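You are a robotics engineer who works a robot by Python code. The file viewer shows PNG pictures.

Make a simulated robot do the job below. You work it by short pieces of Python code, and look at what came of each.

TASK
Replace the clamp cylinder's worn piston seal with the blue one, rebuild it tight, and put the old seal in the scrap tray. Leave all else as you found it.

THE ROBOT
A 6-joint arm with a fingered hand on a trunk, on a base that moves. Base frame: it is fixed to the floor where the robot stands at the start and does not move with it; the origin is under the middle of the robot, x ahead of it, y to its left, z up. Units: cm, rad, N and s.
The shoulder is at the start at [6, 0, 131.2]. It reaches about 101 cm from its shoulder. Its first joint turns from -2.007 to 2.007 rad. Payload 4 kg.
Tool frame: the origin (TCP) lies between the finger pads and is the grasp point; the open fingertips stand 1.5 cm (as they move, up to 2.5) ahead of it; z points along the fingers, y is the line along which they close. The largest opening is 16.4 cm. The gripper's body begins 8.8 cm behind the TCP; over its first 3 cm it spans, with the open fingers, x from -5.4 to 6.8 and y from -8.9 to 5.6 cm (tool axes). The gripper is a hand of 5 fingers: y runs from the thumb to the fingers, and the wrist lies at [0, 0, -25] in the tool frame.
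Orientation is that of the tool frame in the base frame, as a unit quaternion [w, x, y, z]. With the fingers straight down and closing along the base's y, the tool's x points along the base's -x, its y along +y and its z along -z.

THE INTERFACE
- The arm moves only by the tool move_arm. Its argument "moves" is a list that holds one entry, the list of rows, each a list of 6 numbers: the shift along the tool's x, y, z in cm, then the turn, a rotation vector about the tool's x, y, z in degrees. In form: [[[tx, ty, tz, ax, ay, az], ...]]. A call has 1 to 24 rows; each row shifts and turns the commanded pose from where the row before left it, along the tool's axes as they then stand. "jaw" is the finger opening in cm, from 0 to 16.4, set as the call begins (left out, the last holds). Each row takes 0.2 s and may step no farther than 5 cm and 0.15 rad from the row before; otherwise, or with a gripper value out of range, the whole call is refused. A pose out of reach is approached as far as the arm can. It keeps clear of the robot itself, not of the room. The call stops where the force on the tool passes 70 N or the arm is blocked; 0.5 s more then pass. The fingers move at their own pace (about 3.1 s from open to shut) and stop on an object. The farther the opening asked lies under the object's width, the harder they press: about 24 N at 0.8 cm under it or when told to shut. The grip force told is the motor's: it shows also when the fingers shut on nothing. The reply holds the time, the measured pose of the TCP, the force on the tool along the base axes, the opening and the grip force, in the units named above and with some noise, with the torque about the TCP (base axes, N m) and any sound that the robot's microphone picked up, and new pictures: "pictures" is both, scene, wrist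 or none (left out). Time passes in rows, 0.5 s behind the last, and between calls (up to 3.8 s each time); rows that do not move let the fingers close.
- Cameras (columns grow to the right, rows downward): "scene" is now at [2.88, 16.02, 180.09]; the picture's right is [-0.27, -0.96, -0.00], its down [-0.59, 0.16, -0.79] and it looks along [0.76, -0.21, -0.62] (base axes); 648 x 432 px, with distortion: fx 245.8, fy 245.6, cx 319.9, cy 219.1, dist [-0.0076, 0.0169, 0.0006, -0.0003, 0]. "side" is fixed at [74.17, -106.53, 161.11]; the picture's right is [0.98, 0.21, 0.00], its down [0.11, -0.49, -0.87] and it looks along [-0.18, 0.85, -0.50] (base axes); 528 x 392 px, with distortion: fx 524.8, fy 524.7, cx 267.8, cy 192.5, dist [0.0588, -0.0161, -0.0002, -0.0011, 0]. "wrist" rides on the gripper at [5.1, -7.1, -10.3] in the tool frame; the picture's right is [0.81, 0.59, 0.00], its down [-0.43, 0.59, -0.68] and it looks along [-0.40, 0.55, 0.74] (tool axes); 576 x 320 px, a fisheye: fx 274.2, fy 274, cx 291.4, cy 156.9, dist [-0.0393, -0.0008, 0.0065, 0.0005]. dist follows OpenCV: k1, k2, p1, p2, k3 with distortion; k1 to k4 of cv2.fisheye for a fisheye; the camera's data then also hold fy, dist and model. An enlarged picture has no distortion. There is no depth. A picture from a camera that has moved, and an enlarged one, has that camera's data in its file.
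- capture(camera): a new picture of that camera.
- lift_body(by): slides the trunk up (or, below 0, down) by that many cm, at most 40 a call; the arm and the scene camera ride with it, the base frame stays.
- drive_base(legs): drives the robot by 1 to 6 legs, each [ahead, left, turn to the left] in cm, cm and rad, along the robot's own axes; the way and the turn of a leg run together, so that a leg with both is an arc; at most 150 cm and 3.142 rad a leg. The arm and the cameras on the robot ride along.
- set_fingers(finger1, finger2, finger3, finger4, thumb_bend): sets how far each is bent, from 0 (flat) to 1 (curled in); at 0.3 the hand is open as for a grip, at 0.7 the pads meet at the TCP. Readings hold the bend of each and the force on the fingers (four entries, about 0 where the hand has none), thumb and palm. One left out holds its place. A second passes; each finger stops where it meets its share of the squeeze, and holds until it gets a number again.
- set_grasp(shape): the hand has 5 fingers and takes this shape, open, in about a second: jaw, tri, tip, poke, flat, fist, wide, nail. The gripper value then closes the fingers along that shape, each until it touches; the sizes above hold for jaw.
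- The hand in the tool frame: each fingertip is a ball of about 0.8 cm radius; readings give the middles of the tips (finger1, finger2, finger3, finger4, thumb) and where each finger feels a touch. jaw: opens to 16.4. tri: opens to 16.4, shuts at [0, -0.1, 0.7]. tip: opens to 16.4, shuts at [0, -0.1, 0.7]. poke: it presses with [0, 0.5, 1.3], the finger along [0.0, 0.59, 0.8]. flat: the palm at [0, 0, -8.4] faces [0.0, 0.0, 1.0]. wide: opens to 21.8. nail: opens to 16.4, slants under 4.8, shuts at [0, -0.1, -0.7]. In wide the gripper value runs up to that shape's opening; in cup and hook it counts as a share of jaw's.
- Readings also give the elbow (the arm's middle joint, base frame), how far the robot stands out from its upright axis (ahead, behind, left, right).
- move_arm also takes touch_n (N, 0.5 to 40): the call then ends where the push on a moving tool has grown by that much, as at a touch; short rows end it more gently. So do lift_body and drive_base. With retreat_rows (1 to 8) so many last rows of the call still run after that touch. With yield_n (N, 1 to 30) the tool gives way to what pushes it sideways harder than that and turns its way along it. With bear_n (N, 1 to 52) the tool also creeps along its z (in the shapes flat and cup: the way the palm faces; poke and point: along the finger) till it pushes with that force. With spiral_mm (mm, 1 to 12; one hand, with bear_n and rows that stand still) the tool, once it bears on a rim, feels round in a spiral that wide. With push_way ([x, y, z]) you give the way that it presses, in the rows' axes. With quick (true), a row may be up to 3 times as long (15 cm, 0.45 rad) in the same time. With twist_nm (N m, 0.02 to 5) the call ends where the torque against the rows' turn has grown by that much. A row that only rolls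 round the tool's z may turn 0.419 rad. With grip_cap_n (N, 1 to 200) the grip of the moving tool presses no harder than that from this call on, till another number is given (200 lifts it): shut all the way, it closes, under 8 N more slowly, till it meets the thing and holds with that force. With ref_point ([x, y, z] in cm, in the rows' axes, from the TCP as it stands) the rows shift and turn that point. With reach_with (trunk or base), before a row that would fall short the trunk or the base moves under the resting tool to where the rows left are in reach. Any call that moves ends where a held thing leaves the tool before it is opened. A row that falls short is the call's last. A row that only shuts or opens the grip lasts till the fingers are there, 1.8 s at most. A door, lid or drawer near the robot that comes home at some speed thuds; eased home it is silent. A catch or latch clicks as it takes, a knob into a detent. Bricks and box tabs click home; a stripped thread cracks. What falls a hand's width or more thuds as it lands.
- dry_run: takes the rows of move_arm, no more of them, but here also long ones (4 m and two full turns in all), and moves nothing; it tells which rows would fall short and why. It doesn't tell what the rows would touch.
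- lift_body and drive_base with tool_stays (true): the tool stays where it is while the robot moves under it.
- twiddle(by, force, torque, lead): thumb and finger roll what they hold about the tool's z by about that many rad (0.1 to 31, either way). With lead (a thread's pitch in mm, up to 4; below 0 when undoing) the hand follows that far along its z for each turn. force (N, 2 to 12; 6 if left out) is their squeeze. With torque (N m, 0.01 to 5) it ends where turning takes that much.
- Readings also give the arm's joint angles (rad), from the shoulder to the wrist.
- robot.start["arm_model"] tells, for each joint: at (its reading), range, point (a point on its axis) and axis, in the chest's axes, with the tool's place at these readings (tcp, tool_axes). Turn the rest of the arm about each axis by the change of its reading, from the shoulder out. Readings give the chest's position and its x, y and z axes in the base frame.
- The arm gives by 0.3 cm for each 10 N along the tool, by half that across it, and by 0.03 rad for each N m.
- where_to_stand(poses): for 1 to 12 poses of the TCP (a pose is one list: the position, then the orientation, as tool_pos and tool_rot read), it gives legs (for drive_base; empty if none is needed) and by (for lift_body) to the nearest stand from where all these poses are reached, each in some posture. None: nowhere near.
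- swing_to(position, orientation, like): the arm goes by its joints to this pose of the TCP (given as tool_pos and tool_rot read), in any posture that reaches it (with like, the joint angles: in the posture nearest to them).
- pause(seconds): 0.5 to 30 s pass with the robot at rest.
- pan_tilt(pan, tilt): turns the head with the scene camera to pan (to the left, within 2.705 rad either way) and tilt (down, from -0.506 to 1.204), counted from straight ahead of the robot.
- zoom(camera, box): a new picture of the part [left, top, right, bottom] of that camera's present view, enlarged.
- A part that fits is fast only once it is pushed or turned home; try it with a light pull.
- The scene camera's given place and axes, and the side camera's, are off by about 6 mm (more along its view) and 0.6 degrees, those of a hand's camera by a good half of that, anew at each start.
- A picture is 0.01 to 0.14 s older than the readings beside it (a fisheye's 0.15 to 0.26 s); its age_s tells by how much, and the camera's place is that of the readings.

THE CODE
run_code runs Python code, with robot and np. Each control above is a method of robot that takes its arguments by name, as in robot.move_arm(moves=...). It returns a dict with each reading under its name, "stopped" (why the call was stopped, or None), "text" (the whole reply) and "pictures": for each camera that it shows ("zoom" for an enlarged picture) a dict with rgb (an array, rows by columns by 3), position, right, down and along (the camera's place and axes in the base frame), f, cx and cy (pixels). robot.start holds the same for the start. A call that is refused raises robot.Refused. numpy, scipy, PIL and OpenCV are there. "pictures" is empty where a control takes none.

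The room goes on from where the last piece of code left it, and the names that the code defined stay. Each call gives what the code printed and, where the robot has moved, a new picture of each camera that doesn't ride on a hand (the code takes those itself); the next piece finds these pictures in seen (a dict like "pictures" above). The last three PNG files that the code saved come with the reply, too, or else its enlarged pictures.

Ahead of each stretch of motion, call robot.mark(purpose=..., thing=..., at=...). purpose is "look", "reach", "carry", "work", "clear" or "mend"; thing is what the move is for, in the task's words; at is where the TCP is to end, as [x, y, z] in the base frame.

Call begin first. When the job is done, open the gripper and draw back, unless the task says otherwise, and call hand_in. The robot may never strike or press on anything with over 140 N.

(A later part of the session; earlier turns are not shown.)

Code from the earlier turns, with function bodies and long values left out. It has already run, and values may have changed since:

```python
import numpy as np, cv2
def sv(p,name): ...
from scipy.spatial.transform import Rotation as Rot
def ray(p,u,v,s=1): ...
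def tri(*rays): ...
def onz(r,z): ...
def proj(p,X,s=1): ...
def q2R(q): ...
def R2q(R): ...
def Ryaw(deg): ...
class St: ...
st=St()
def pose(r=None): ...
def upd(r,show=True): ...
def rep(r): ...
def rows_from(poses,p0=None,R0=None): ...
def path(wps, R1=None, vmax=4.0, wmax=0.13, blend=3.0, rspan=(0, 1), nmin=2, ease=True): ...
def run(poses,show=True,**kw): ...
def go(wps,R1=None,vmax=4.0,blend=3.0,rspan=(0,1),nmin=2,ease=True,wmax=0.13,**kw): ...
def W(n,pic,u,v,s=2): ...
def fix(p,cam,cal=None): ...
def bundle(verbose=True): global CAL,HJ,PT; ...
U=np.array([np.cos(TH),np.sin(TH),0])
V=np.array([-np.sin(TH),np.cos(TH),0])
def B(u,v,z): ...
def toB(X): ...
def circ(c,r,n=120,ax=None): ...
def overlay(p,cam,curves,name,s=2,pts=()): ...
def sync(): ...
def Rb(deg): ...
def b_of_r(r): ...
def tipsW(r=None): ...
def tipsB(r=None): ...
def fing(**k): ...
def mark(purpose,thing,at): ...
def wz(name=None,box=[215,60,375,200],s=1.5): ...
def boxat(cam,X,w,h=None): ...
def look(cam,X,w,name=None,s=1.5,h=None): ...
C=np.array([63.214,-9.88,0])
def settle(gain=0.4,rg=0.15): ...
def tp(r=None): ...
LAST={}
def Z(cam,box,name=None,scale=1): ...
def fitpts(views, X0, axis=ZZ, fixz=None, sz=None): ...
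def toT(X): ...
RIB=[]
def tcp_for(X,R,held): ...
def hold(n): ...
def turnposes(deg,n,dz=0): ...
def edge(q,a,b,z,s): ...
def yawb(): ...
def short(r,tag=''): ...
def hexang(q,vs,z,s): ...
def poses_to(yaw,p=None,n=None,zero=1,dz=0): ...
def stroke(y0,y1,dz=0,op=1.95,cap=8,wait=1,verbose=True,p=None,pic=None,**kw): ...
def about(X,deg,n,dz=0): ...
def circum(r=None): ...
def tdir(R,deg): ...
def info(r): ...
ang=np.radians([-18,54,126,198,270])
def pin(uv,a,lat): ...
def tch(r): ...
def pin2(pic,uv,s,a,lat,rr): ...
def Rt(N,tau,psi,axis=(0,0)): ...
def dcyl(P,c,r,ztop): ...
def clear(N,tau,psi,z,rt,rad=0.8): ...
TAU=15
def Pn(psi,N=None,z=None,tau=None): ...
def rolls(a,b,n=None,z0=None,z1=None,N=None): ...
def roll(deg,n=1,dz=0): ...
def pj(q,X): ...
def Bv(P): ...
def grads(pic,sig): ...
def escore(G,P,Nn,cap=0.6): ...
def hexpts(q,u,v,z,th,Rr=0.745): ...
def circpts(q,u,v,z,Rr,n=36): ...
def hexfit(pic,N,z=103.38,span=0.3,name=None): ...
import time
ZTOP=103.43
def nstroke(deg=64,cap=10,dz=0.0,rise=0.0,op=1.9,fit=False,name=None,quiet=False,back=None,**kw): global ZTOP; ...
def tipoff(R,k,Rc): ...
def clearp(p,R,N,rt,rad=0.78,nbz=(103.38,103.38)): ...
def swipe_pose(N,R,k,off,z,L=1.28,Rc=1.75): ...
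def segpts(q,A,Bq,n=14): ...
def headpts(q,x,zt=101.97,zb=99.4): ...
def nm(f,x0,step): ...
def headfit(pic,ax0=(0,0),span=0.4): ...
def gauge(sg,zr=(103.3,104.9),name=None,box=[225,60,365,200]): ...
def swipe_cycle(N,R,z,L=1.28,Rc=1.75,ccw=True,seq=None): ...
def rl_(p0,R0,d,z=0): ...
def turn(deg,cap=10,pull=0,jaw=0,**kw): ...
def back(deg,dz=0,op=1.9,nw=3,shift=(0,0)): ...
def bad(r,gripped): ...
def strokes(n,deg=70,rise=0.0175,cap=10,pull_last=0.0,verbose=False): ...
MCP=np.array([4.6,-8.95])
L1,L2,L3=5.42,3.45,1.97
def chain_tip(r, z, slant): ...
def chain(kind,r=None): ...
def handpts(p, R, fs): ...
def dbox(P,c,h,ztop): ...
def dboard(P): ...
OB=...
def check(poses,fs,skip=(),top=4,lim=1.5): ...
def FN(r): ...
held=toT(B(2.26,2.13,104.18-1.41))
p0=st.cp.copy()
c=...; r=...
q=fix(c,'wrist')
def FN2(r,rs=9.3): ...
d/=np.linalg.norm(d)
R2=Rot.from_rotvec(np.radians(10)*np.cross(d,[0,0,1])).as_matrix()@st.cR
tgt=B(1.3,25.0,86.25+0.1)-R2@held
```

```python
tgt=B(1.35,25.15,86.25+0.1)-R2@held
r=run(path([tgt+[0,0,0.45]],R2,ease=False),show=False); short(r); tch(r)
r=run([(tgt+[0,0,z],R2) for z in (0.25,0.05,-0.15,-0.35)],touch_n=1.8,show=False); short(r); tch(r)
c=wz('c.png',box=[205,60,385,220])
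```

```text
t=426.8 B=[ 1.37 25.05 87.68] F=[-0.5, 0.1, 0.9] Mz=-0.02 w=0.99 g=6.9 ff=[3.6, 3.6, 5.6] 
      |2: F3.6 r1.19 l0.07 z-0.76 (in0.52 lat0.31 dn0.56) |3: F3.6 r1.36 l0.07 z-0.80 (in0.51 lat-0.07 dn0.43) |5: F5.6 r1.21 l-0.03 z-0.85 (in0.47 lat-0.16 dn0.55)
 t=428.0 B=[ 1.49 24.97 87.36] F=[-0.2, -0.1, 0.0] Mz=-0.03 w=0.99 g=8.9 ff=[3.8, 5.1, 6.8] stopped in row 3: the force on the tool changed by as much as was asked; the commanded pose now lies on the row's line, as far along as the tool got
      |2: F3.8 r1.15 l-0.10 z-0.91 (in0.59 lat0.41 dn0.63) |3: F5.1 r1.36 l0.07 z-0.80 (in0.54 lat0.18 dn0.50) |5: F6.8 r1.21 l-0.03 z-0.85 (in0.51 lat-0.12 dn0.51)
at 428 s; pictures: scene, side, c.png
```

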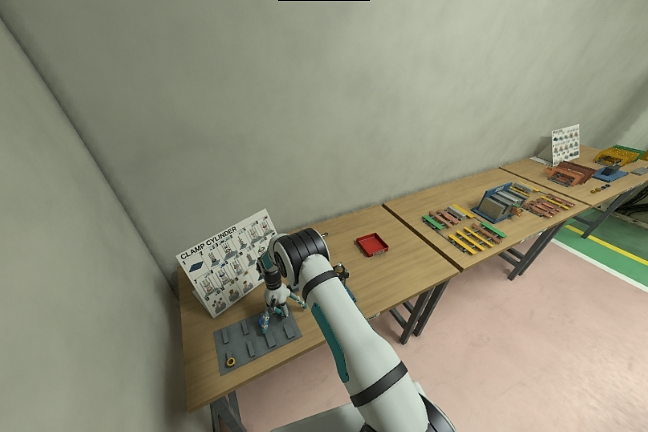

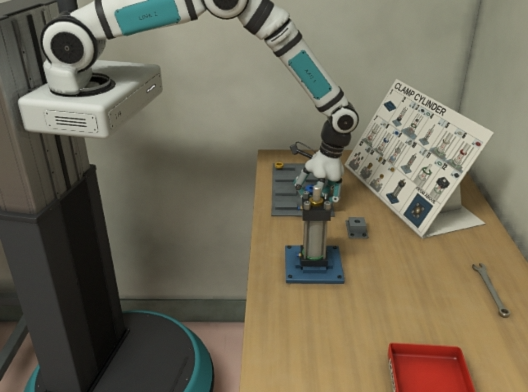

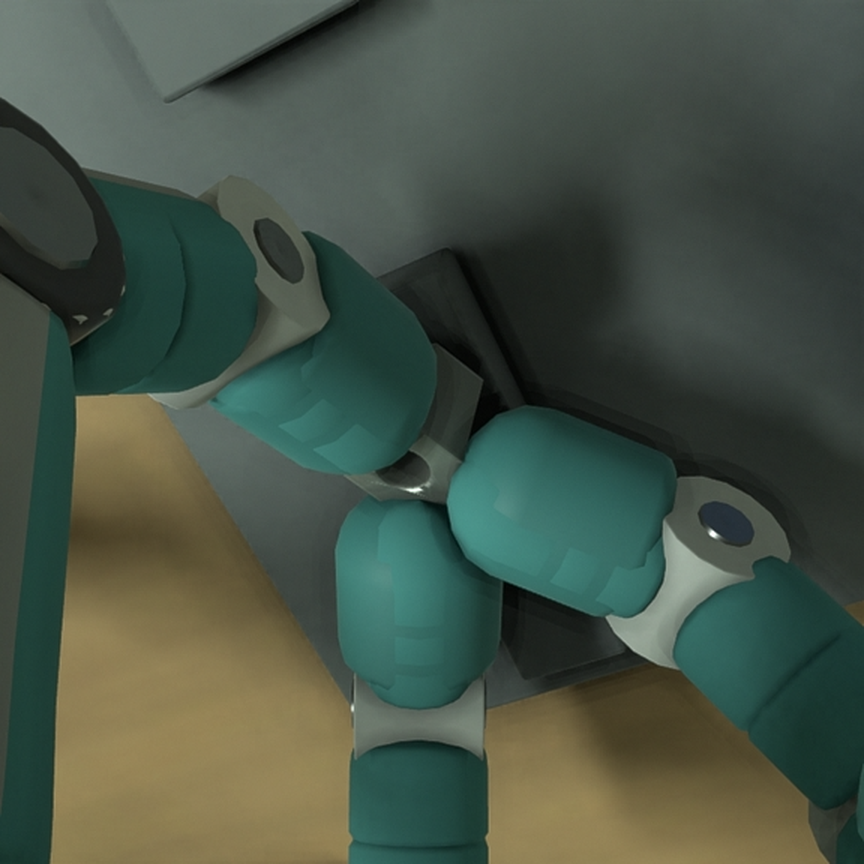

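```python
mark('clear','first nut',st.cp+[0,0,2.5])
sync(); st.cR=R2
r=run(hold(1)+[(st.cp+[0,0,z],R2) for z in (0.4,1.2,2.2)],jaw=2.2,show=False); short(r)
c=wz('c.png',box=[235,60,355,180],s=1)
h=hexfit(c,(1.35,25.1),87.66,span=0.45,name='c.png'); print(h)
NP=np.array([-2.15,-2.2]); ZG=102.70
pA,RA=Pn(-165)
ps_=path([B(1.3,22,100),B(-1,4,110.5),pA+[0,0,5.5],pA+[0,0,0]],RA,vmax=3.5,blend=[6,5,2.5],rspan=(0.05,0.8))
ps_+=rolls(-165,-187)
print(len(ps_)); check(ps_,FN(1.9),top=6)
d=robot.dry_run(moves=[rows_from(ps_[::2]+[ps_[-1],Pn(-117)])]); print(d['text'])
```

```text
t=430.0 B=[ 1.41 24.9  89.79] F=[-0.6, -0.4, -0.9] Mz=0.01 w=2.17 g=0.0 ff=[0.0, 0.0, 0.0] 
[ 1.292 25.02  17.823  0.695  0.525]
19
  clear: [('nut-1+1', 0.18, 'f5', 18), ('nut-1-1', 0.2, 'f5', 18), ('bush', 0.25, 'f5', 18), ('rod', 0.42, 'f5', 18), ('stud-1+1', 0.48, 'f5', 18), ('head', 0.52, 'f3', 18)]
every row is in reach
fingertips at the last pose, as now bent (base frame): [[60.6, -1.1, 106.3], [63.1, -12.0, 103.9], [62.6, -14.1, 103.3], [55.1, -22.1, 100.6], [59.6, -12.1, 103.3]]
at 430 s; pictures: scene, side, c.png
```

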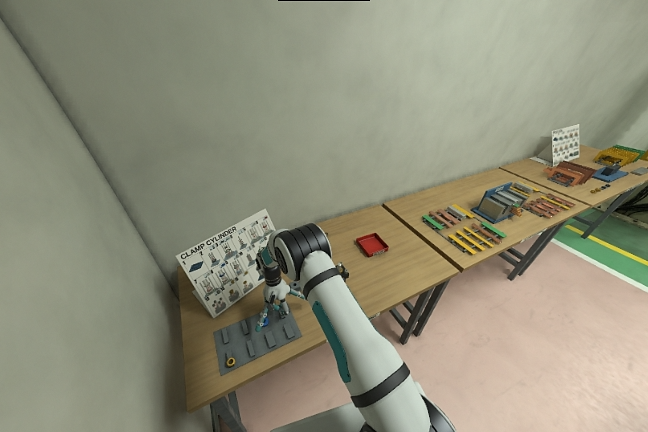

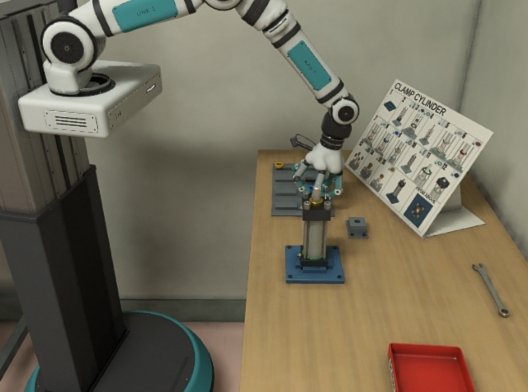

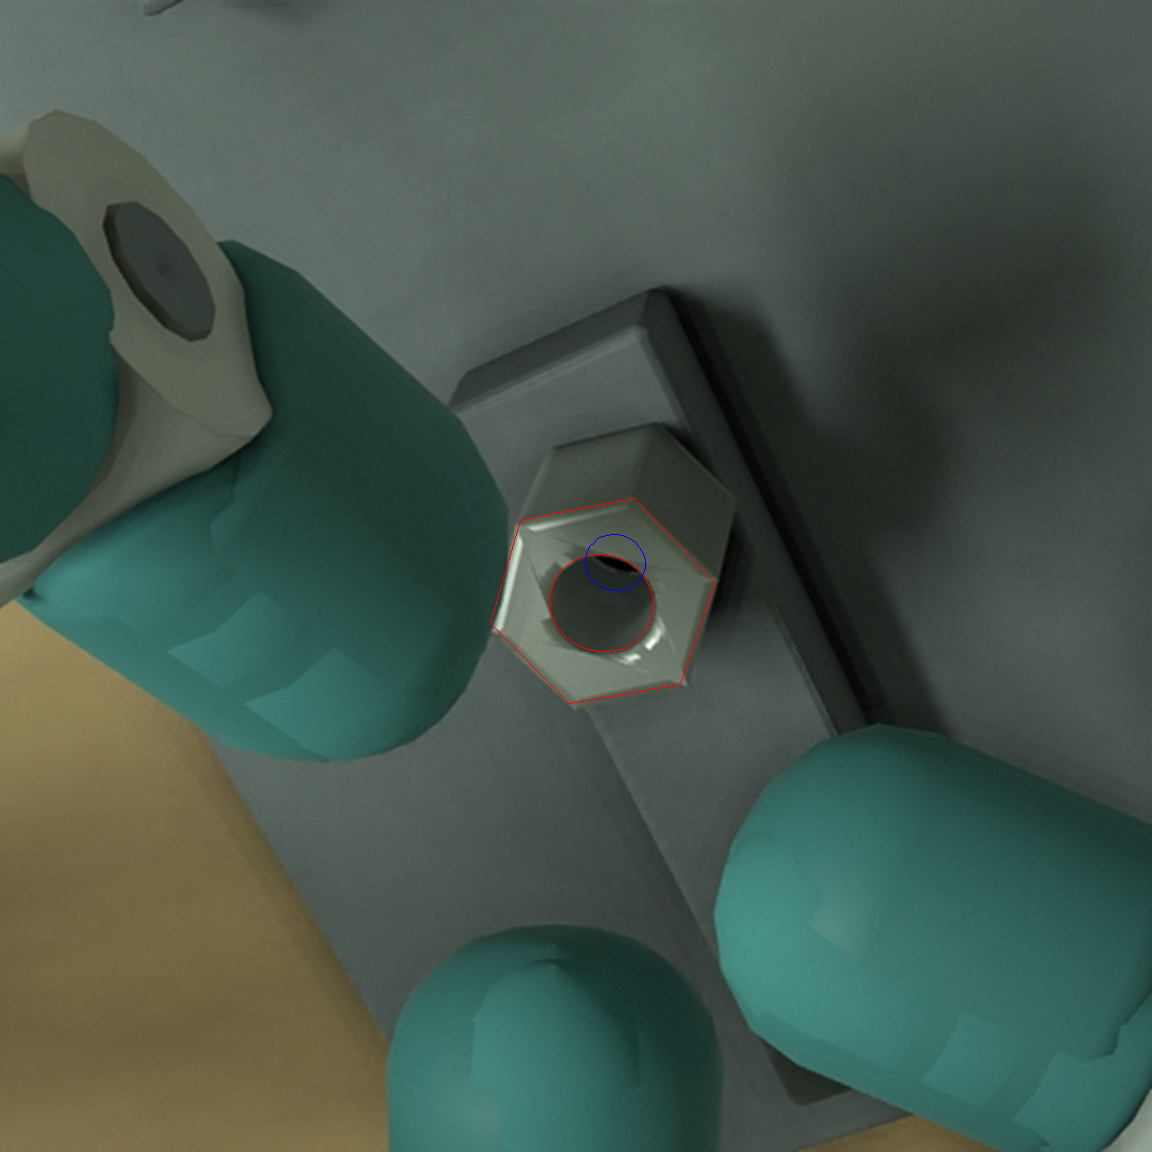

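```python
PARK={(1,1):np.array([1.29,25.02])}; OB['park1']=lambda P:dcyl(P,PARK[(1,1)],0.75,87.66)
mark('reach','second nut',pA)
ps_=path([B(1.3,22,100),B(-1,4,110.5),pA+[0,0,5.5],pA+[0,0,1.3]],RA,vmax=3.5,blend=[6,5,2.5],rspan=(0.05,0.8))
check(ps_,FN(1.9))
r=run(ps_,show=False,jaw=2.0); short(r)
g=gauge((-1,-1),name='a.png')
```

```text
clear: [('nut-1-1', 0.76, 'f3', 17), ('rod', 1.23, 'f5', 16), ('stud-1-1', 1.23, 'f3', 17), ('nut-1+1', 1.33, 'f5', 17)]
 t=434.7 B=[ -2.2   -2.23 104.14] F=[-0.7, 0.4, 0.2] Mz=-0.01 w=2.06 g=0.0 ff=[0.0, 0.0, 0.1] 
   gauge: axis [ 0.02 -0.02] yaw 1.2 (0.08) nut [-2.1  -2.23] top 103.100 hex 25 side 0.04 (0.26)
at 435 s; pictures: scene, side, a.png
```

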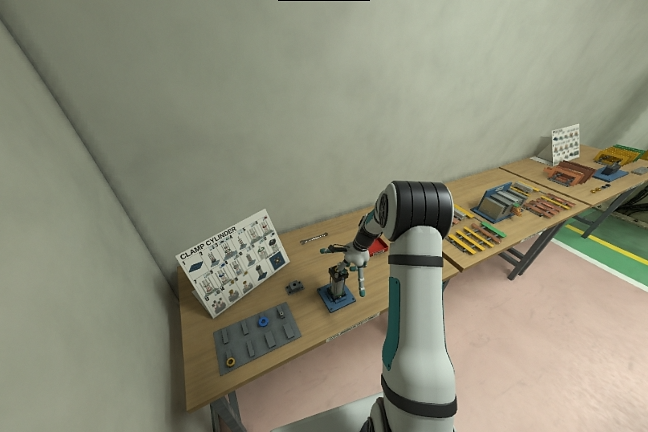

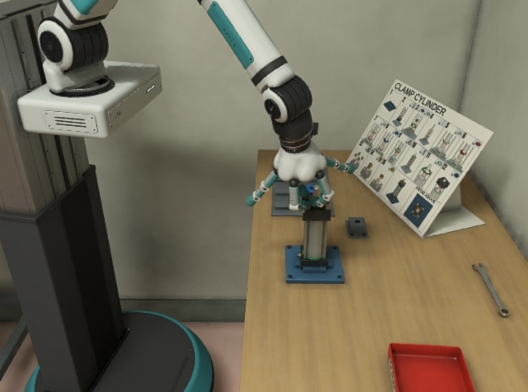

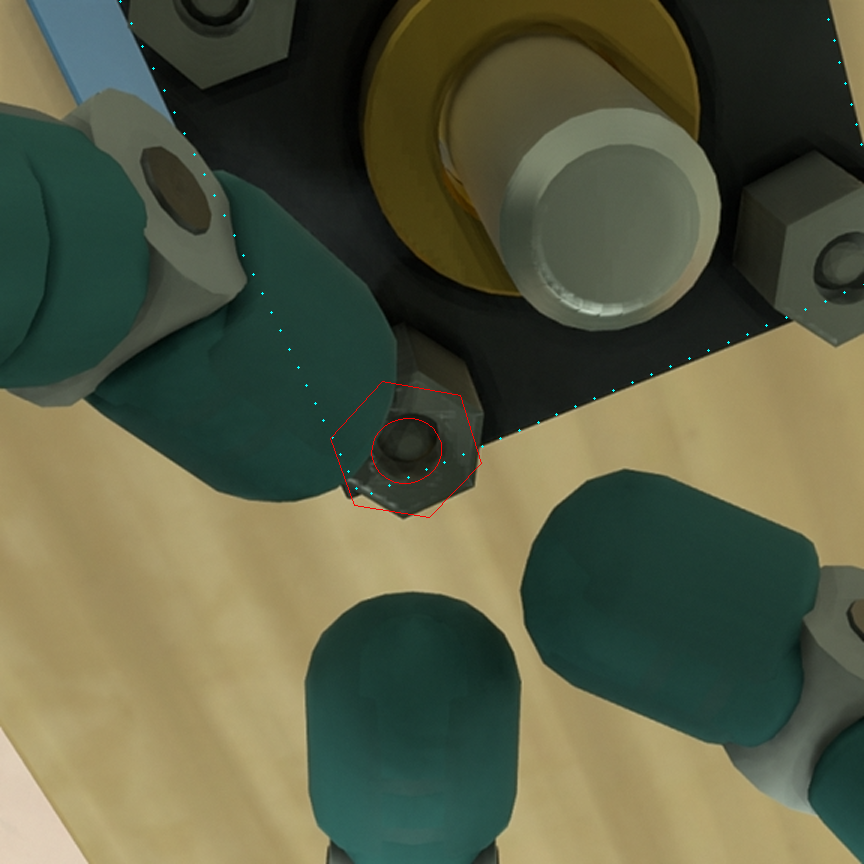

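```python
q=fix(LAST['wrist'],'wrist'); X=toB(onz(ray(q,407,447,1.5),103.38)); print(X)
NP=(X[:2]+g[0])/2+[0.03,0.02]; print(NP)
ps_=[Pn(-165,z=103.4),Pn(-167,z=102.95),Pn(-169,z=102.68)]+rolls(-169,-186,z0=102.68); ZG=102.68
r=run(ps_,show=False); short(r); tch(r)
c=Z('wrist',[255,115,325,185],None,1); print(hexfit(c,NP,103.38,name='a.png'))
if not bad(r,False):
    mark('work','second nut',st.cp)
    r=run(hold(1),jaw=0,grip_cap_n=24,show=False); short(r); tch(r)
    for i,d in enumerate((24,22,22)):
        if bad(r,True): break
        r=run(roll(d,2),show=False); short(r); tch(r)
    wz('b.png',s=1)
```

```text
[ -2.092  -2.069 103.38 ]
[-2.064 -2.129]
 t=435.9 B=[ -2.12  -2.16 102.8 ] F=[0.4, 0.3, 0.6] Mz=-0.01 w=2.06 g=0.1 ff=[0.0, 0.0, 0.1] 
[-2.034 -2.015  2.16   0.155  0.468]
 t=437.4 B=[ -2.14  -2.24 102.91] F=[-1.5, -0.6, 1.2] Mz=-0.02 w=0.94 g=24.2 ff=[11.9, 11.2, 19.9] 
      |2: F11.9 r1.27 l0.02 z-0.84 (in0.56 lat-0.11 dn0.62) |3: F11.2 r1.28 l0.08 z-0.68 (in0.55 lat-0.27 dn0.74) |5: F19.9 r1.17 l-0.03 z-0.75 (in0.47 lat0.20 dn0.40)
 t=438.3 B=[ -1.94  -2.14 102.79] F=[0.2, 0.9, 2.3] Mz=-0.14 w=0.96 g=24.1 ff=[11.2, 14.4, 23.7] 
      |2: F11.2 r1.28 l0.33 z-0.76 (in0.66 lat-0.08 dn0.36) |3: F14.4 r1.32 l0.33 z-0.74 (in0.47 lat-0.19 dn0.75) |5: F23.7 r1.17 l-0.03 z-0.75 (in0.47 lat-0.13 dn0.36)
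 t=439.2 B=[ -2.07  -2.14 102.95] F=[-2.1, -1.0, 2.9] Mz=-0.07 w=0.96 g=24.6 ff=[14.4, 12.3, 22.8] 
      |2: F14.4 r1.28 l0.33 z-0.76 (in0.52 lat-0.30 dn0.43) |3: F12.3 r1.20 l0.14 z-0.91 (in0.57 lat-0.02 dn0.62) |5: F22.8 r1.17 l-0.03 z-0.75 (in0.48 lat0.09 dn0.52)
 t=440.1 B=[ -2.07  -2.32 103.01] F=[-0.9, -2.7, 2.0] Mz=-0.07 w=0.86 g=24.5 ff=[17.0, 10.7, 20.6] 
      |2: F17.0 r1.28 l0.33 z-0.76 (in0.58 lat-0.36 dn0.71) |3: F10.7 r1.02 l0.25 z-0.79 (in0.55 lat-0.43 dn0.55) |5: F20.6 r1.20 l0.01 z-0.64 (in0.59 lat0.33 dn0.44)
at 440 s; pictures: scene, side, a.png, b.png
```

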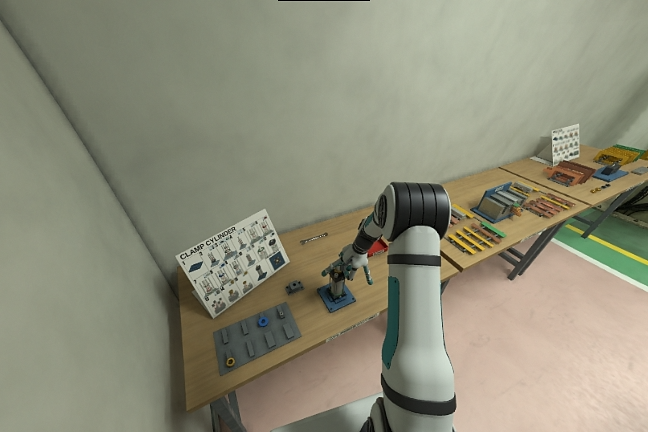

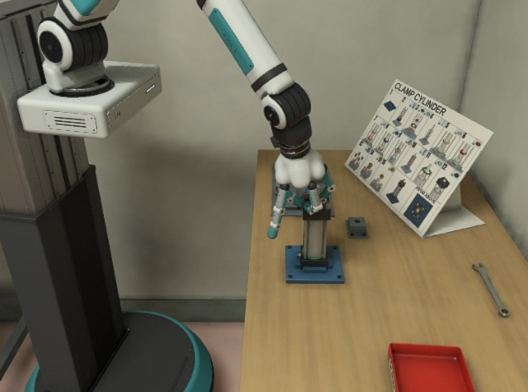

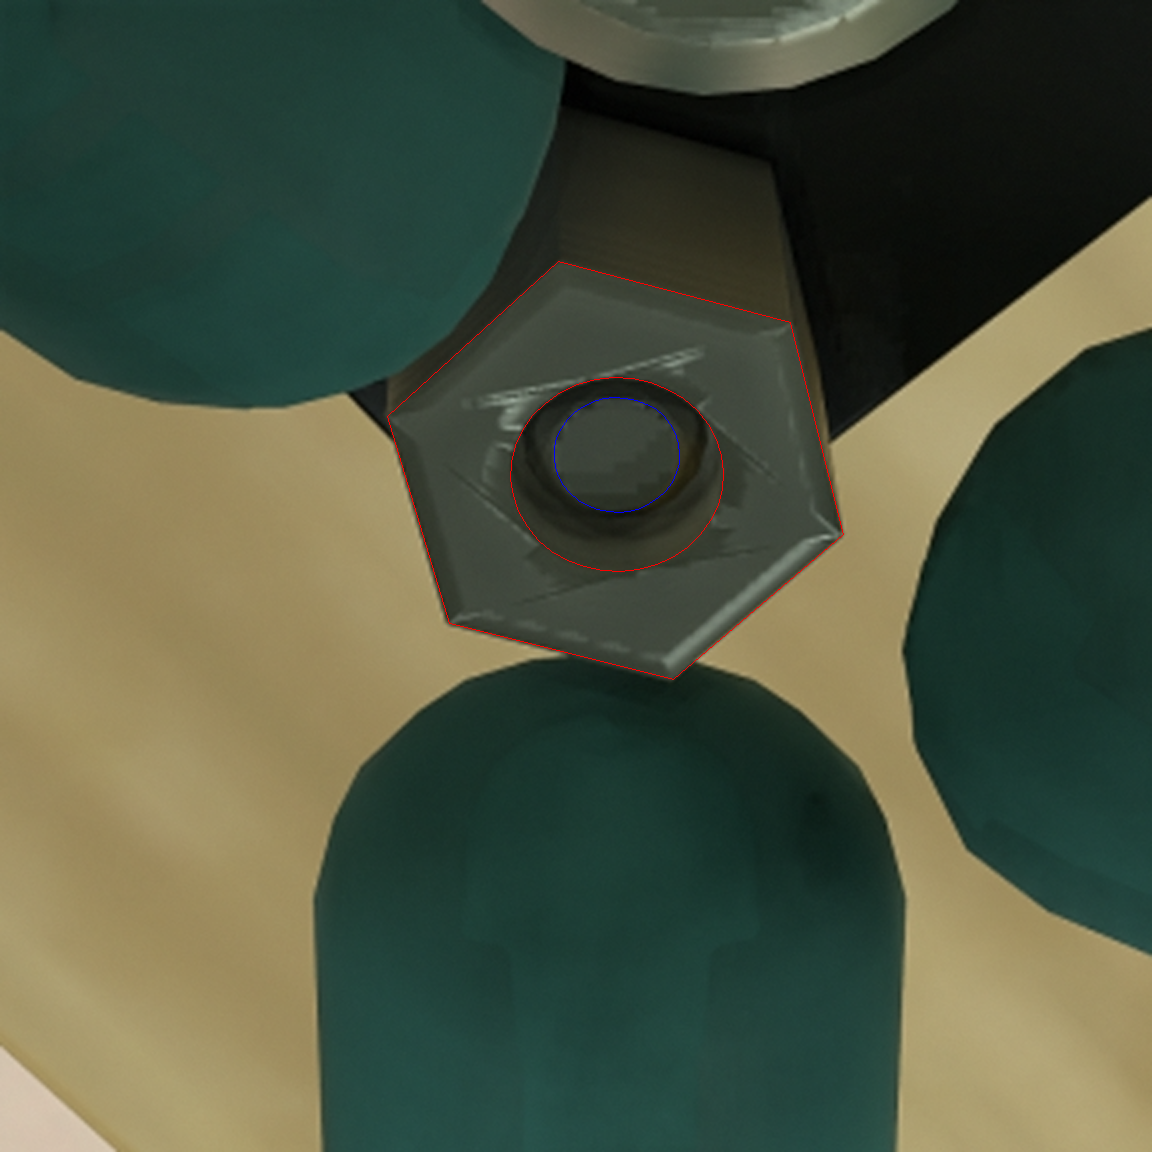

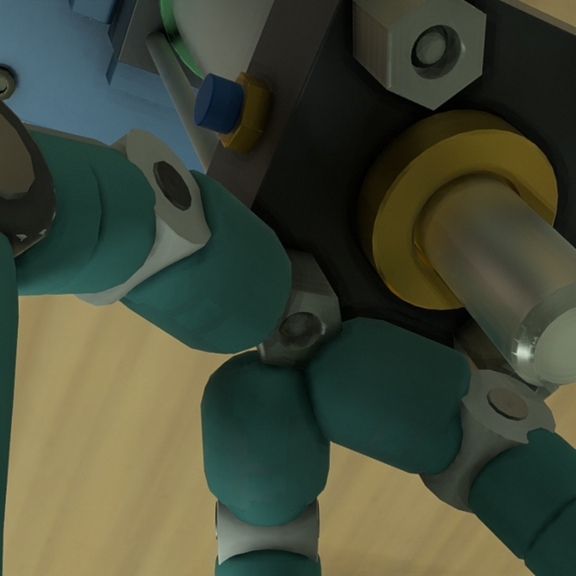

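```python
ORIG={(-1,-1):(2.2,0.155)}
def nf(name=None,z=None,span=0.15):
    c=Z('wrist',[255,115,325,185],None,1); h=hexfit(c,NP,z or ZTOP,span=span,name=name); print('    nut',h); return h
ZTOP=103.39
r=back(-68,dz=-0.2,op=2.0,nw=4,shift=(0.03,0.08)); short(r)
h=nf('a.png')
if not bad(r,False):
    r=run(hold(1)+roll(68,4),jaw=0,grip_cap_n=24,show=False); short(r); tch(r)
    if not bad(r,True):
        r=back(-68,op=2.0,nw=4); short(r); h=nf('b.png')
```

```text
t=442.9 B=[ -2.01  -2.02 102.56] F=[-0.3, 0.7, -0.6] Mz=0.0 w=2.01 g=0.1 ff=[0.0, 0.0, 0.0] 
    nut [-2.198 -2.062  4.258  0.155  0.473]
 t=445.0 B=[ -2.14  -2.04 102.59] F=[-2.5, -3.8, 0.7] Mz=-0.07 w=0.98 g=24.3 ff=[15.0, 9.0, 18.4] 
      |2: F15.0 r1.30 l0.44 z-0.79 (in0.61 lat-0.40 dn0.47) |3: F9.0 r0.97 l0.27 z-1.03 (in0.55 lat-0.44 dn0.78) |5: F18.4 r1.19 l0.05 z-0.91 (in0.43 lat0.27 dn0.62)
at 445 s; pictures: scene, side, a.png
```

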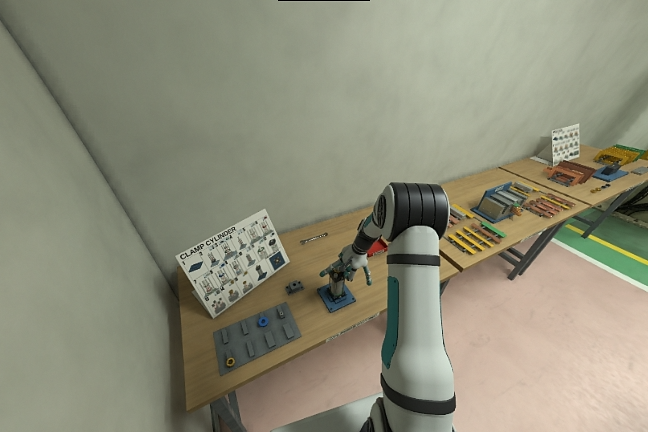

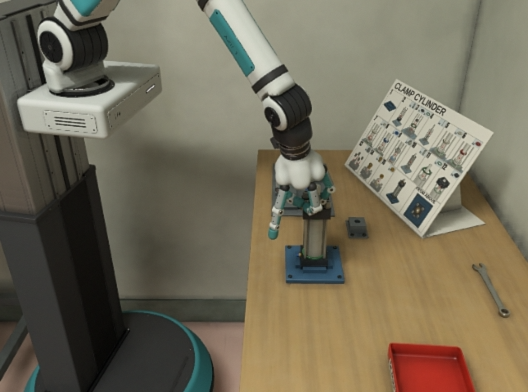

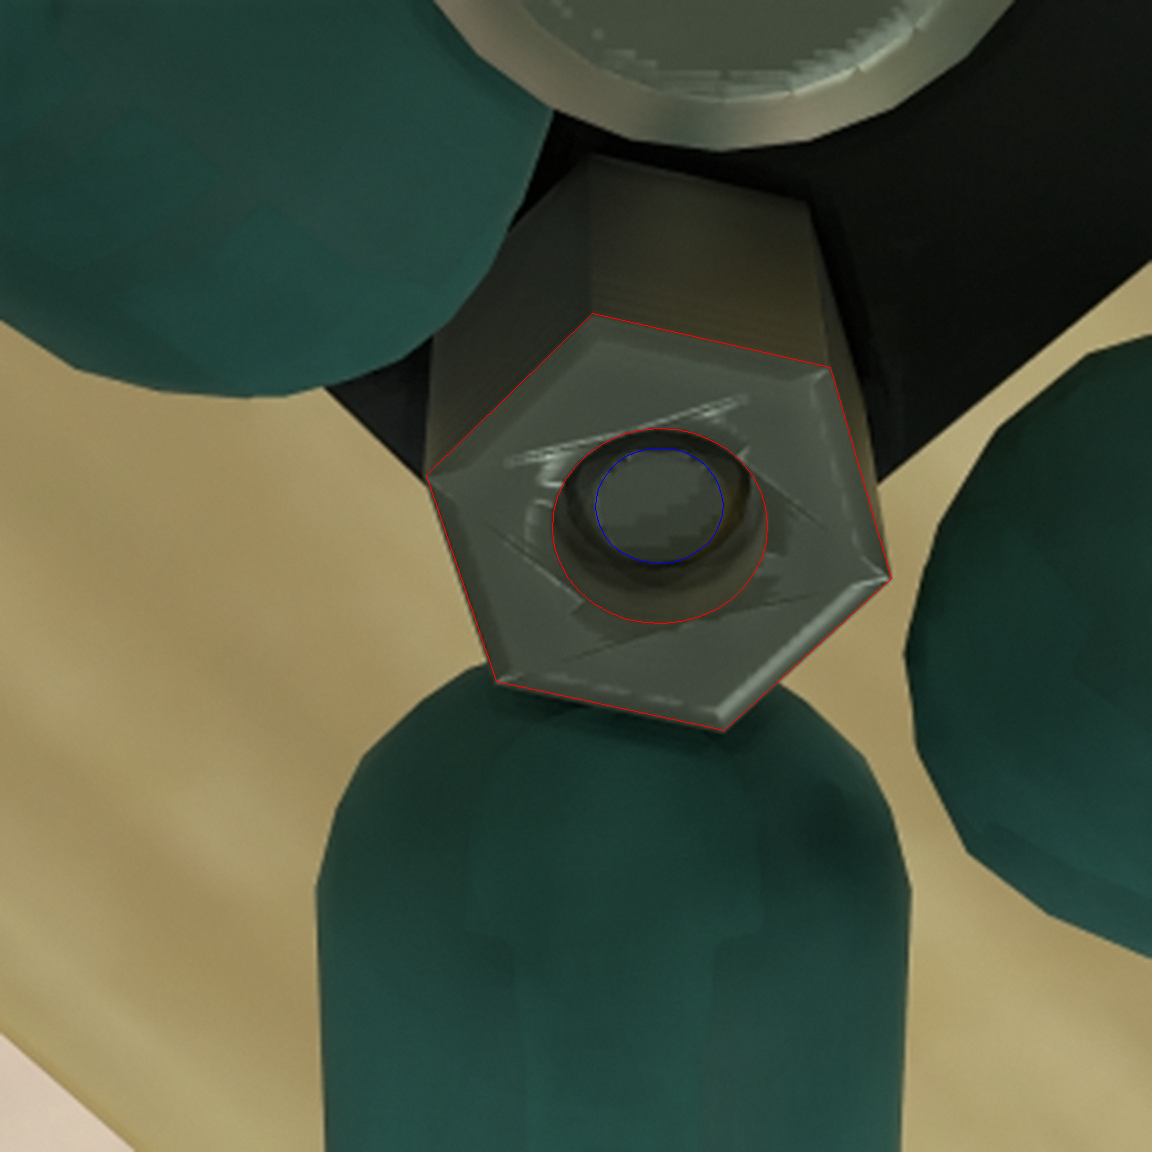

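```python
wz('b.png',s=1)
r=back(-68,op=2.0,nw=4); short(r); h=nf('a.png')
```

```text
t=446.9 B=[ -2.13  -2.01 102.66] F=[-0.3, -0.4, 0.8] Mz=-0.01 w=2.09 g=0.1 ff=[0.0, 0.1, 0.0] 
    nut [-1.87  -2.068  2.589  0.15   0.47 ]
at 447 s; pictures: scene, side, b.png, a.png
```

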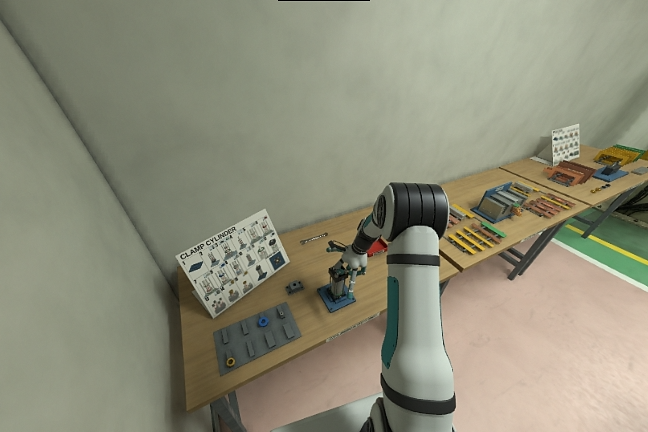

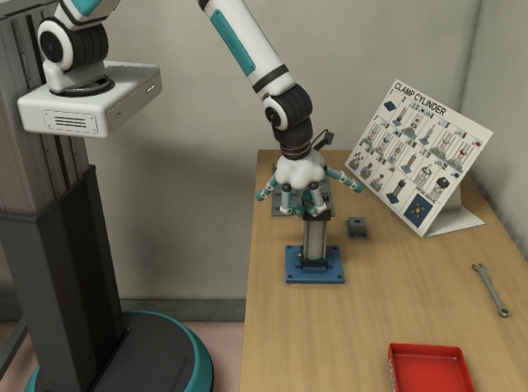

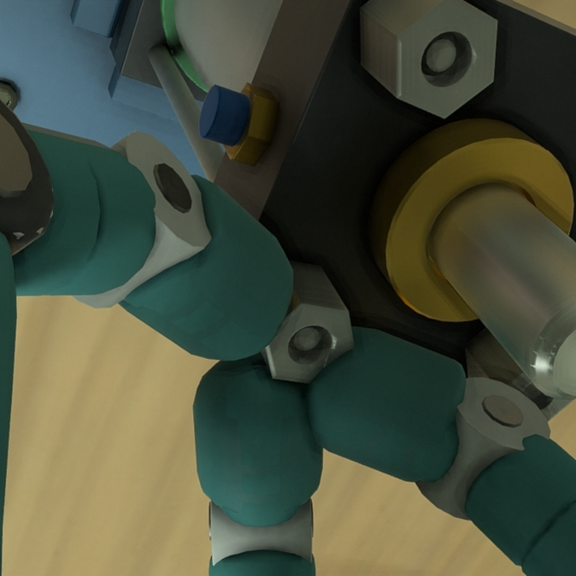

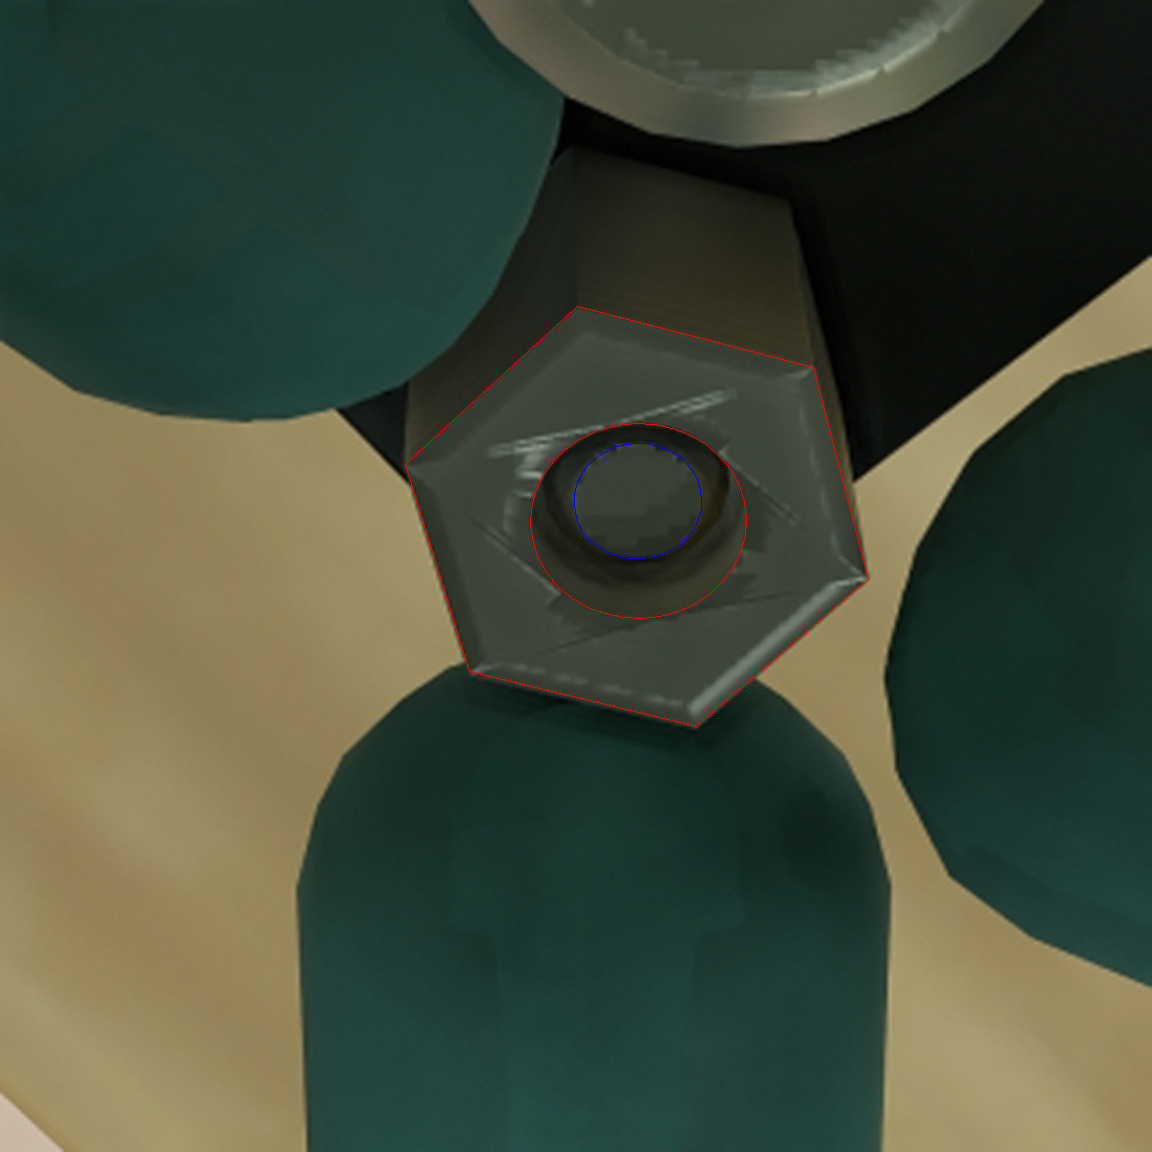

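```python
import math
def sim(th0,total=70,w=0.45,mup=1.0,mun=0.28,kl=9.0,kp=14.0,front=(0.5,0.5,0.5),Ft=23.0,kf=22.0,sgn=1,rate=400,padk=(1,1,1),kt=150.):
    # 2-D, hand frame; nut turns by -sgn*a. fingers: thumb 0 deg, f3 +144, f2 +216 (bench sense)
    A=np.radians([0,144,216]); E=[(math.cos(a),math.sin(a)) for a in A]; T=[(-e[1],e[0]) for e in E]
    r=[1.3,1.3,1.3]; l=[0.,0,0]; cx=cy=0.; st_={}; out=[]; kn=300.; dt=0.0009
    n0=2500; N=n0+int(total*rate/4); rt=[0,0,0]; prev=None
    for it in range(N):
        a=0 if it<n0 else (it-n0)*4/rate; phi=math.radians(-th0-sgn*a)   # flat normal direction
        Vx=[(cx+0.75*math.cos(phi+math.pi/6+k*math.pi/3),cy+0.75*math.sin(phi+math.pi/6+k*math.pi/3)) for k in range(6)]
        Nn=[(math.cos(phi+k*math.pi/3),math.sin(phi+k*math.pi/3)) for k in range(6)]
        Fx=Fy=M=0; FF=[]; cur=(cx,cy,phi,[(r[i]*E[i][0]+l[i]*T[i][0],r[i]*E[i][1]+l[i]*T[i][1]) for i in range(3)]); prev=prev or cur; new={}
        for i in range(3):
            e,t=E[i],T[i]; px,py=cur[3][i]; cons=[]
            # pad
            k=max(range(6),key=lambda k:(px-cx)*Nn[k][0]+(py-cy)*Nn[k][1]); n=Nn[k]; s=-(px-cx)*n[1]+(py-cy)*n[0]; s=max(-.375,min(.375,s))
            qx,qy=cx+0.65*n[0]-s*n[1],cy+0.65*n[1]+s*n[0]; d=math.hypot(px-qx,py-qy)
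            if d<0.8: cons.append(((i,'p'),qx,qy,(px-qx)/d,(py-qy)/d,kp*padk[i]*(0.8-d),mup,25.))
            for k,(vx,vy) in enumerate(Vx):
                u=(vx-px)*e[0]+(vy-py)*e[1]+front[i]; s=(vx-px)*t[0]+(vy-py)*t[1]
                if u>0 and abs(s)<w and u<w-abs(s)+0.02: cons.append(((i,k),vx,vy,e[0],e[1],kn*u,mun,kn))
            for s in (-w,w):
                qx,qy=px-front[i]*e[0]+s*t[0],py-front[i]*e[1]+s*t[1]
                k=max(range(6),key=lambda k:(qx-cx)*Nn[k][0]+(qy-cy)*Nn[k][1]); n=Nn[k]; u=0.65-((qx-cx)*n[0]+(qy-cy)*n[1])
                if u>0: cons.append(((i,s),qx,qy,n[0],n[1],kn*u,mun,kn))
            fx=fy=0
            for key,qx,qy,nx,ny,fn,mu,ks in cons:
                dvx=(px-prev[3][i][0])-((cx-prev[0])-(phi-prev[2])*(qy-cy)); dvy=(py-prev[3][i][1])-((cy-prev[1])+(phi-prev[2])*(qx-cx))
                ft=st_.get(key,0)+ks*(-dvx*ny+dvy*nx); ft=max(-mu*fn,min(mu*fn,ft)); new[key]=ft
                gx,gy=-fn*nx-ft*ny,-fn*ny+ft*nx; fx+=gx; fy+=gy; M+=(qx-cx)*gy-(qy-cy)*gx
            Fx+=fx; Fy+=fy; FF.append((-(fx*e[0]+fy*e[1]),-(fx*t[0]+fy*t[1])))
        st_=new; prev=cur
        if it==0: tg=1.2-0.62*Ft/kf
        # common closing: thumb holds Ft, fingers on springs; keep the grip's middle
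        r[0]+=dt*(FF[0][0]-Ft)*0.6; tg+=dt*0.6*(r[0]-1.18)*30*(-1 if r[0]<1.18 else -1)*-1 if False else 0
        for i in (1,2): r[i]+=dt*0.6*(FF[i][0]-kf*(r[i]-tg)); l[i]+=dt*0.6*(FF[i][1]-kl*l[i])
        l[0]+=dt*0.6*(FF[0][1]-kt*l[0]); cx+=dt*0.6*Fx; cy+=dt*0.6*Fy
        if it>=n0 and (it-n0)%(rate//4*2)==0: out.append((a,M*sgn/100,l[1],l[2],FF[1][0],FF[2][0],cx,cy))
    return np.array(out)
t0=time.time()
for th0 in (25.4,-8):
    o=sim(th0); print(th0,'M',o[::2,1].round(2).tolist()); print('   l3',o[::4,2].round(2).tolist(),'l2',o[::4,3].round(2).tolist(),'N3',o[::4,4].round(0).tolist(),'N2',o[::4,5].round(0).tolist())
print(time.time()-t0)
```

```text
25.4 M [0.01, 0.03, 0.03, 0.08, 0.09, 0.08, 0.06, 0.06, 0.08, 0.12, 0.15, 0.15, 0.14, 0.13, 0.12, 0.1, 0.1, 0.07]
   l3 [0.02, -0.13, -0.27, -0.37, -0.49, -0.6, -0.76, -0.91, -1.1] l2 [-0.01, -0.17, -0.3, -0.39, -0.49, -0.59, -0.71, -0.83, -0.83] N3 [15.0, 15.0, 15.0, 15.0, 16.0, 16.0, 17.0, 17.0, 16.0] N2 [14.0, 14.0, 13.0, 13.0, 13.0, 12.0, 12.0, 11.0, 13.0]
-8 M [-0.03, -0.01, -0.01, -0.01, -0.01, 0.05, 0.1, 0.04, 0.07, 0.09, 0.09, 0.09, 0.08, 0.05, 0.02, 0.01, 0.01, 0.05]
   l3 [-0.01, -0.14, -0.24, -0.33, -0.42, -0.53, -0.6, -0.56, -0.6] l2 [-0.0, -0.13, -0.23, -0.31, -0.41, -0.56, -0.67, -0.66, -0.73] N3 [14.0, 15.0, 15.0, 15.0, 16.0, 16.0, 16.0, 14.0, 13.0] N2 [14.0, 14.0, 13.0, 13.0, 13.0, 12.0, 12.0, 14.0, 14.0]
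0.5910723209381104
at 447 s; pictures: none, as the robot has not moved
```

```python
rng=np.random.default_rng(0); res=[]
t0=time.time()
def cost(P):
    o1=sim(25.4,20,**P); o2=sim(-8,70,**P); f=lambda o,a,j:np.interp(a,o[:,0],o[:,j])
    e=[(f(o1,6,1)-0.065)/.02,(f(o1,12,1)-0.10)/.015,(-f(o1,12,2)-0.21)/.07,(-f(o1,12,3)-0.17)/.07,
       (f(o2,24,1)-0.14)/.02,(-f(o2,24,2)-0.33)/.07,(-f(o2,24,3)-0.33)/.07,(f(o2,46,1)-0.07)/.02,(-f(o2,46,2)-0.14)/.1,(-f(o2,46,3)-0.33)/.1,
       (f(o2,67,1)-0.07)/.02,(-f(o2,67,2)-0.26)/.1,(-f(o2,67,3)-0.39)/.1,(f(o2,67,5)-f(o2,67,4)-6)/3,(f(o2,24,5)-f(o2,24,4)+3)/3]
    return float(np.sum(np.square(e))),o1,o2
while time.time()-t0<100:
    P=dict(w=rng.uniform(0.2,0.6),mup=rng.uniform(0.3,1.3),mun=rng.uniform(0.05,0.5),kl=rng.uniform(8,40),kp=rng.uniform(6,16))
    c_,o1,o2=cost(P); res.append((c_,P,o1,o2))
res.sort(key=lambda x:x[0]); print(len(res))
for c_,P,o1,o2 in res[:6]:
    print(round(c_,1),{k:round(v,2) for k,v in P.items()}); print('    ',o1[::2,1].round(2).tolist(),o2[::2,1].round(2).tolist())
```

```text
337
17.7 {'w': 0.51, 'mup': 0.32, 'mun': 0.3, 'kl': 14.12, 'kp': 13.67}
     [0.01, 0.03, 0.04, 0.1, 0.11] [-0.03, -0.0, 0.06, 0.12, 0.13, 0.11, 0.1, 0.08, 0.1, 0.11, 0.09, 0.08, 0.08, 0.07, 0.06, 0.05, 0.05, 0.11]
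29.9 {'w': 0.52, 'mup': 0.62, 'mun': 0.41, 'kl': 15.21, 'kp': 9.62}
     [0.0, 0.04, 0.05, 0.11, 0.14] [-0.03, 0.0, 0.07, 0.13, 0.15, 0.15, 0.14, 0.12, 0.13, 0.15, 0.13, 0.12, 0.11, 0.1, 0.08, 0.07, 0.07, 0.12]
31.6 {'w': 0.59, 'mup': 0.37, 'mun': 0.4, 'kl': 23.21, 'kp': 7.3}
     [0.0, 0.05, 0.07, 0.14, 0.16] [-0.03, 0.01, 0.09, 0.16, 0.17, 0.15, 0.13, 0.12, 0.14, 0.15, 0.13, 0.15, 0.09, 0.07, 0.05, 0.11, 0.11, 0.15]
35.8 {'w': 0.57, 'mup': 0.74, 'mun': 0.4, 'kl': 24.03, 'kp': 7.83}
     [0.0, 0.05, 0.07, 0.15, 0.17] [-0.03, 0.01, 0.09, 0.16, 0.18, 0.17, 0.15, 0.13, 0.15, 0.09, 0.06, 0.06, 0.14, 0.14, 0.13, 0.12, 0.12, 0.16]
35.9 {'w': 0.55, 'mup': 1.09, 'mun': 0.3, 'kl': 15.12, 'kp': 11.58}
     [0.0, 0.04, 0.04, 0.11, 0.12] [-0.03, -0.0, 0.06, 0.13, 0.14, 0.13, 0.12, 0.11, 0.13, 0.15, 0.13, 0.13, 0.12, 0.1, 0.09, 0.08, 0.08, 0.13]
36.1 {'w': 0.54, 'mup': 0.48, 'mun': 0.26, 'kl': 26.64, 'kp': 13.7}
     [0.01, 0.05, 0.06, 0.12, 0.11] [-0.03, 0.01, 0.08, 0.14, 0.14, 0.12, 0.11, 0.1, 0.11, 0.12, 0.11, 0.12, 0.12, 0.1, 0.09, 0.08, 0.08, 0.13]
at 447 s; pictures: none, as the robot has not moved
```

```python
for c_,P,_,_ in [res[0],res[1],res[4]]:
    print({k:round(v,2) for k,v in P.items()})
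    s=''
    for th0 in range(-60,0,5):
        o=sim(th0,70,**P); j=int(np.argmax(o[:,1])); hi=(o[:,1]>0.9*o[j,1]).sum()*2
        s+=f' {th0}:{o[j,1]:.3f}@{o[j,0]:.0f}({hi})'
    print(s)
```

```text
{'w': 0.51, 'mup': 0.32, 'mun': 0.3, 'kl': 14.12, 'kp': 13.67}
 -60:0.166@66(6) -55:0.169@60(6) -50:0.166@56(8) -45:0.171@50(6) -40:0.172@46(8) -35:0.171@40(6) -30:0.164@36(8) -25:0.162@30(6) -20:0.153@26(8) -15:0.123@28(6) -10:0.158@68(2) -5:0.170@68(2)
{'w': 0.52, 'mup': 0.62, 'mun': 0.41, 'kl': 15.21, 'kp': 9.62}
 -60:0.188@66(6) -55:0.199@60(8) -50:0.204@56(8) -45:0.210@50(8) -40:0.212@46(10) -35:0.211@40(8) -30:0.205@36(8) -25:0.173@38(6) -20:0.160@34(6) -15:0.146@42(16) -10:0.164@18(12) -5:0.165@68(4)
{'w': 0.55, 'mup': 1.09, 'mun': 0.3, 'kl': 15.12, 'kp': 11.58}
 -60:0.203@66(6) -55:0.209@60(8) -50:0.209@56(10) -45:0.212@50(8) -40:0.207@46(8) -35:0.206@40(8) -30:0.197@36(8) -25:0.194@30(6) -20:0.185@26(8) -15:0.171@20(8) -10:0.149@38(18) -5:0.175@68(2)
at 447 s; pictures: none, as the robot has not moved
```

```python
def psi_now(N=None,tau=None):
    R0=Rt(np.sign(NP if N is None else N),TAU if tau is None else tau,-110); M=R0.T@st.cR
    return -110-np.degrees(np.arctan2(M[1,0],M[0,0]))
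print(psi_now(),toB(st.cp))
ps_=roll(31,2); ps_=[(p+0.08*U,R) for p,R in ps_]; ps_=[(st.cp+0.08*U,st.cR@Rot.from_euler('z',-3,degrees=True).as_matrix())]+ps_
r=run(ps_,show=False); short(r); print(psi_now())
p0,R0=st.cp.copy(),st.cR.copy()
r=run(hold(1)+[rl_(p0,R0,d) for d in (14,28,36,41)],jaw=0,grip_cap_n=200,show=False); print(r['moment']); short(r); tch(r); wz('a.png',s=1.2)
if np.hypot(*r['force'][:2])<6 and r['grip_width']>0.6:
    r=run([rl_(p0,R0,d) for d in (44,47)],show=False); print(r['moment']); short(r); tch(r); wz('b.png',s=1.2)
```

```text
-186.00000000000003 [ -2.034  -2.049 102.48 ]
 t=448.0 B=[ -2.15  -2.   102.65] F=[0.1, 0.5, -1.2] Mz=-0.01 w=2.11 g=0.1 ff=[0.0, 0.0, 0.0] 
-155.00000000000003
[0.01, 0.08, -0.19]
 t=449.9 B=[ -2.09  -2.05 102.63] F=[0.0, -2.1, 0.1] Mz=-0.19 w=0.97 g=23.9 ff=[13.3, 12.7, 20.3] 
      |2: F13.3 r1.20 l0.38 z-0.78 (in0.36 lat-0.20 dn0.19) |3: F12.7 r1.33 l0.30 z-0.79 (in0.58 lat-0.21 dn0.71) |5: F20.3 r1.18 l0.01 z-0.83 (in0.46 lat-0.05 dn0.55)
[0.03, 0.14, -0.18]
 t=450.6 B=[ -2.09  -2.06 102.65] F=[-0.8, -2.7, 0.8] Mz=-0.18 w=0.96 g=24.3 ff=[14.7, 12.1, 20.5] 
      |2: F14.7 r1.30 l0.34 z-0.81 (in0.50 lat-0.21 dn0.19) |3: F12.1 r1.25 l0.18 z-0.68 (in0.53 lat-0.15 dn0.51) |5: F20.5 r1.18 l0.01 z-0.83 (in0.43 lat-0.08 dn0.67)
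at 451 s; pictures: scene, side, a.png, b.png
```

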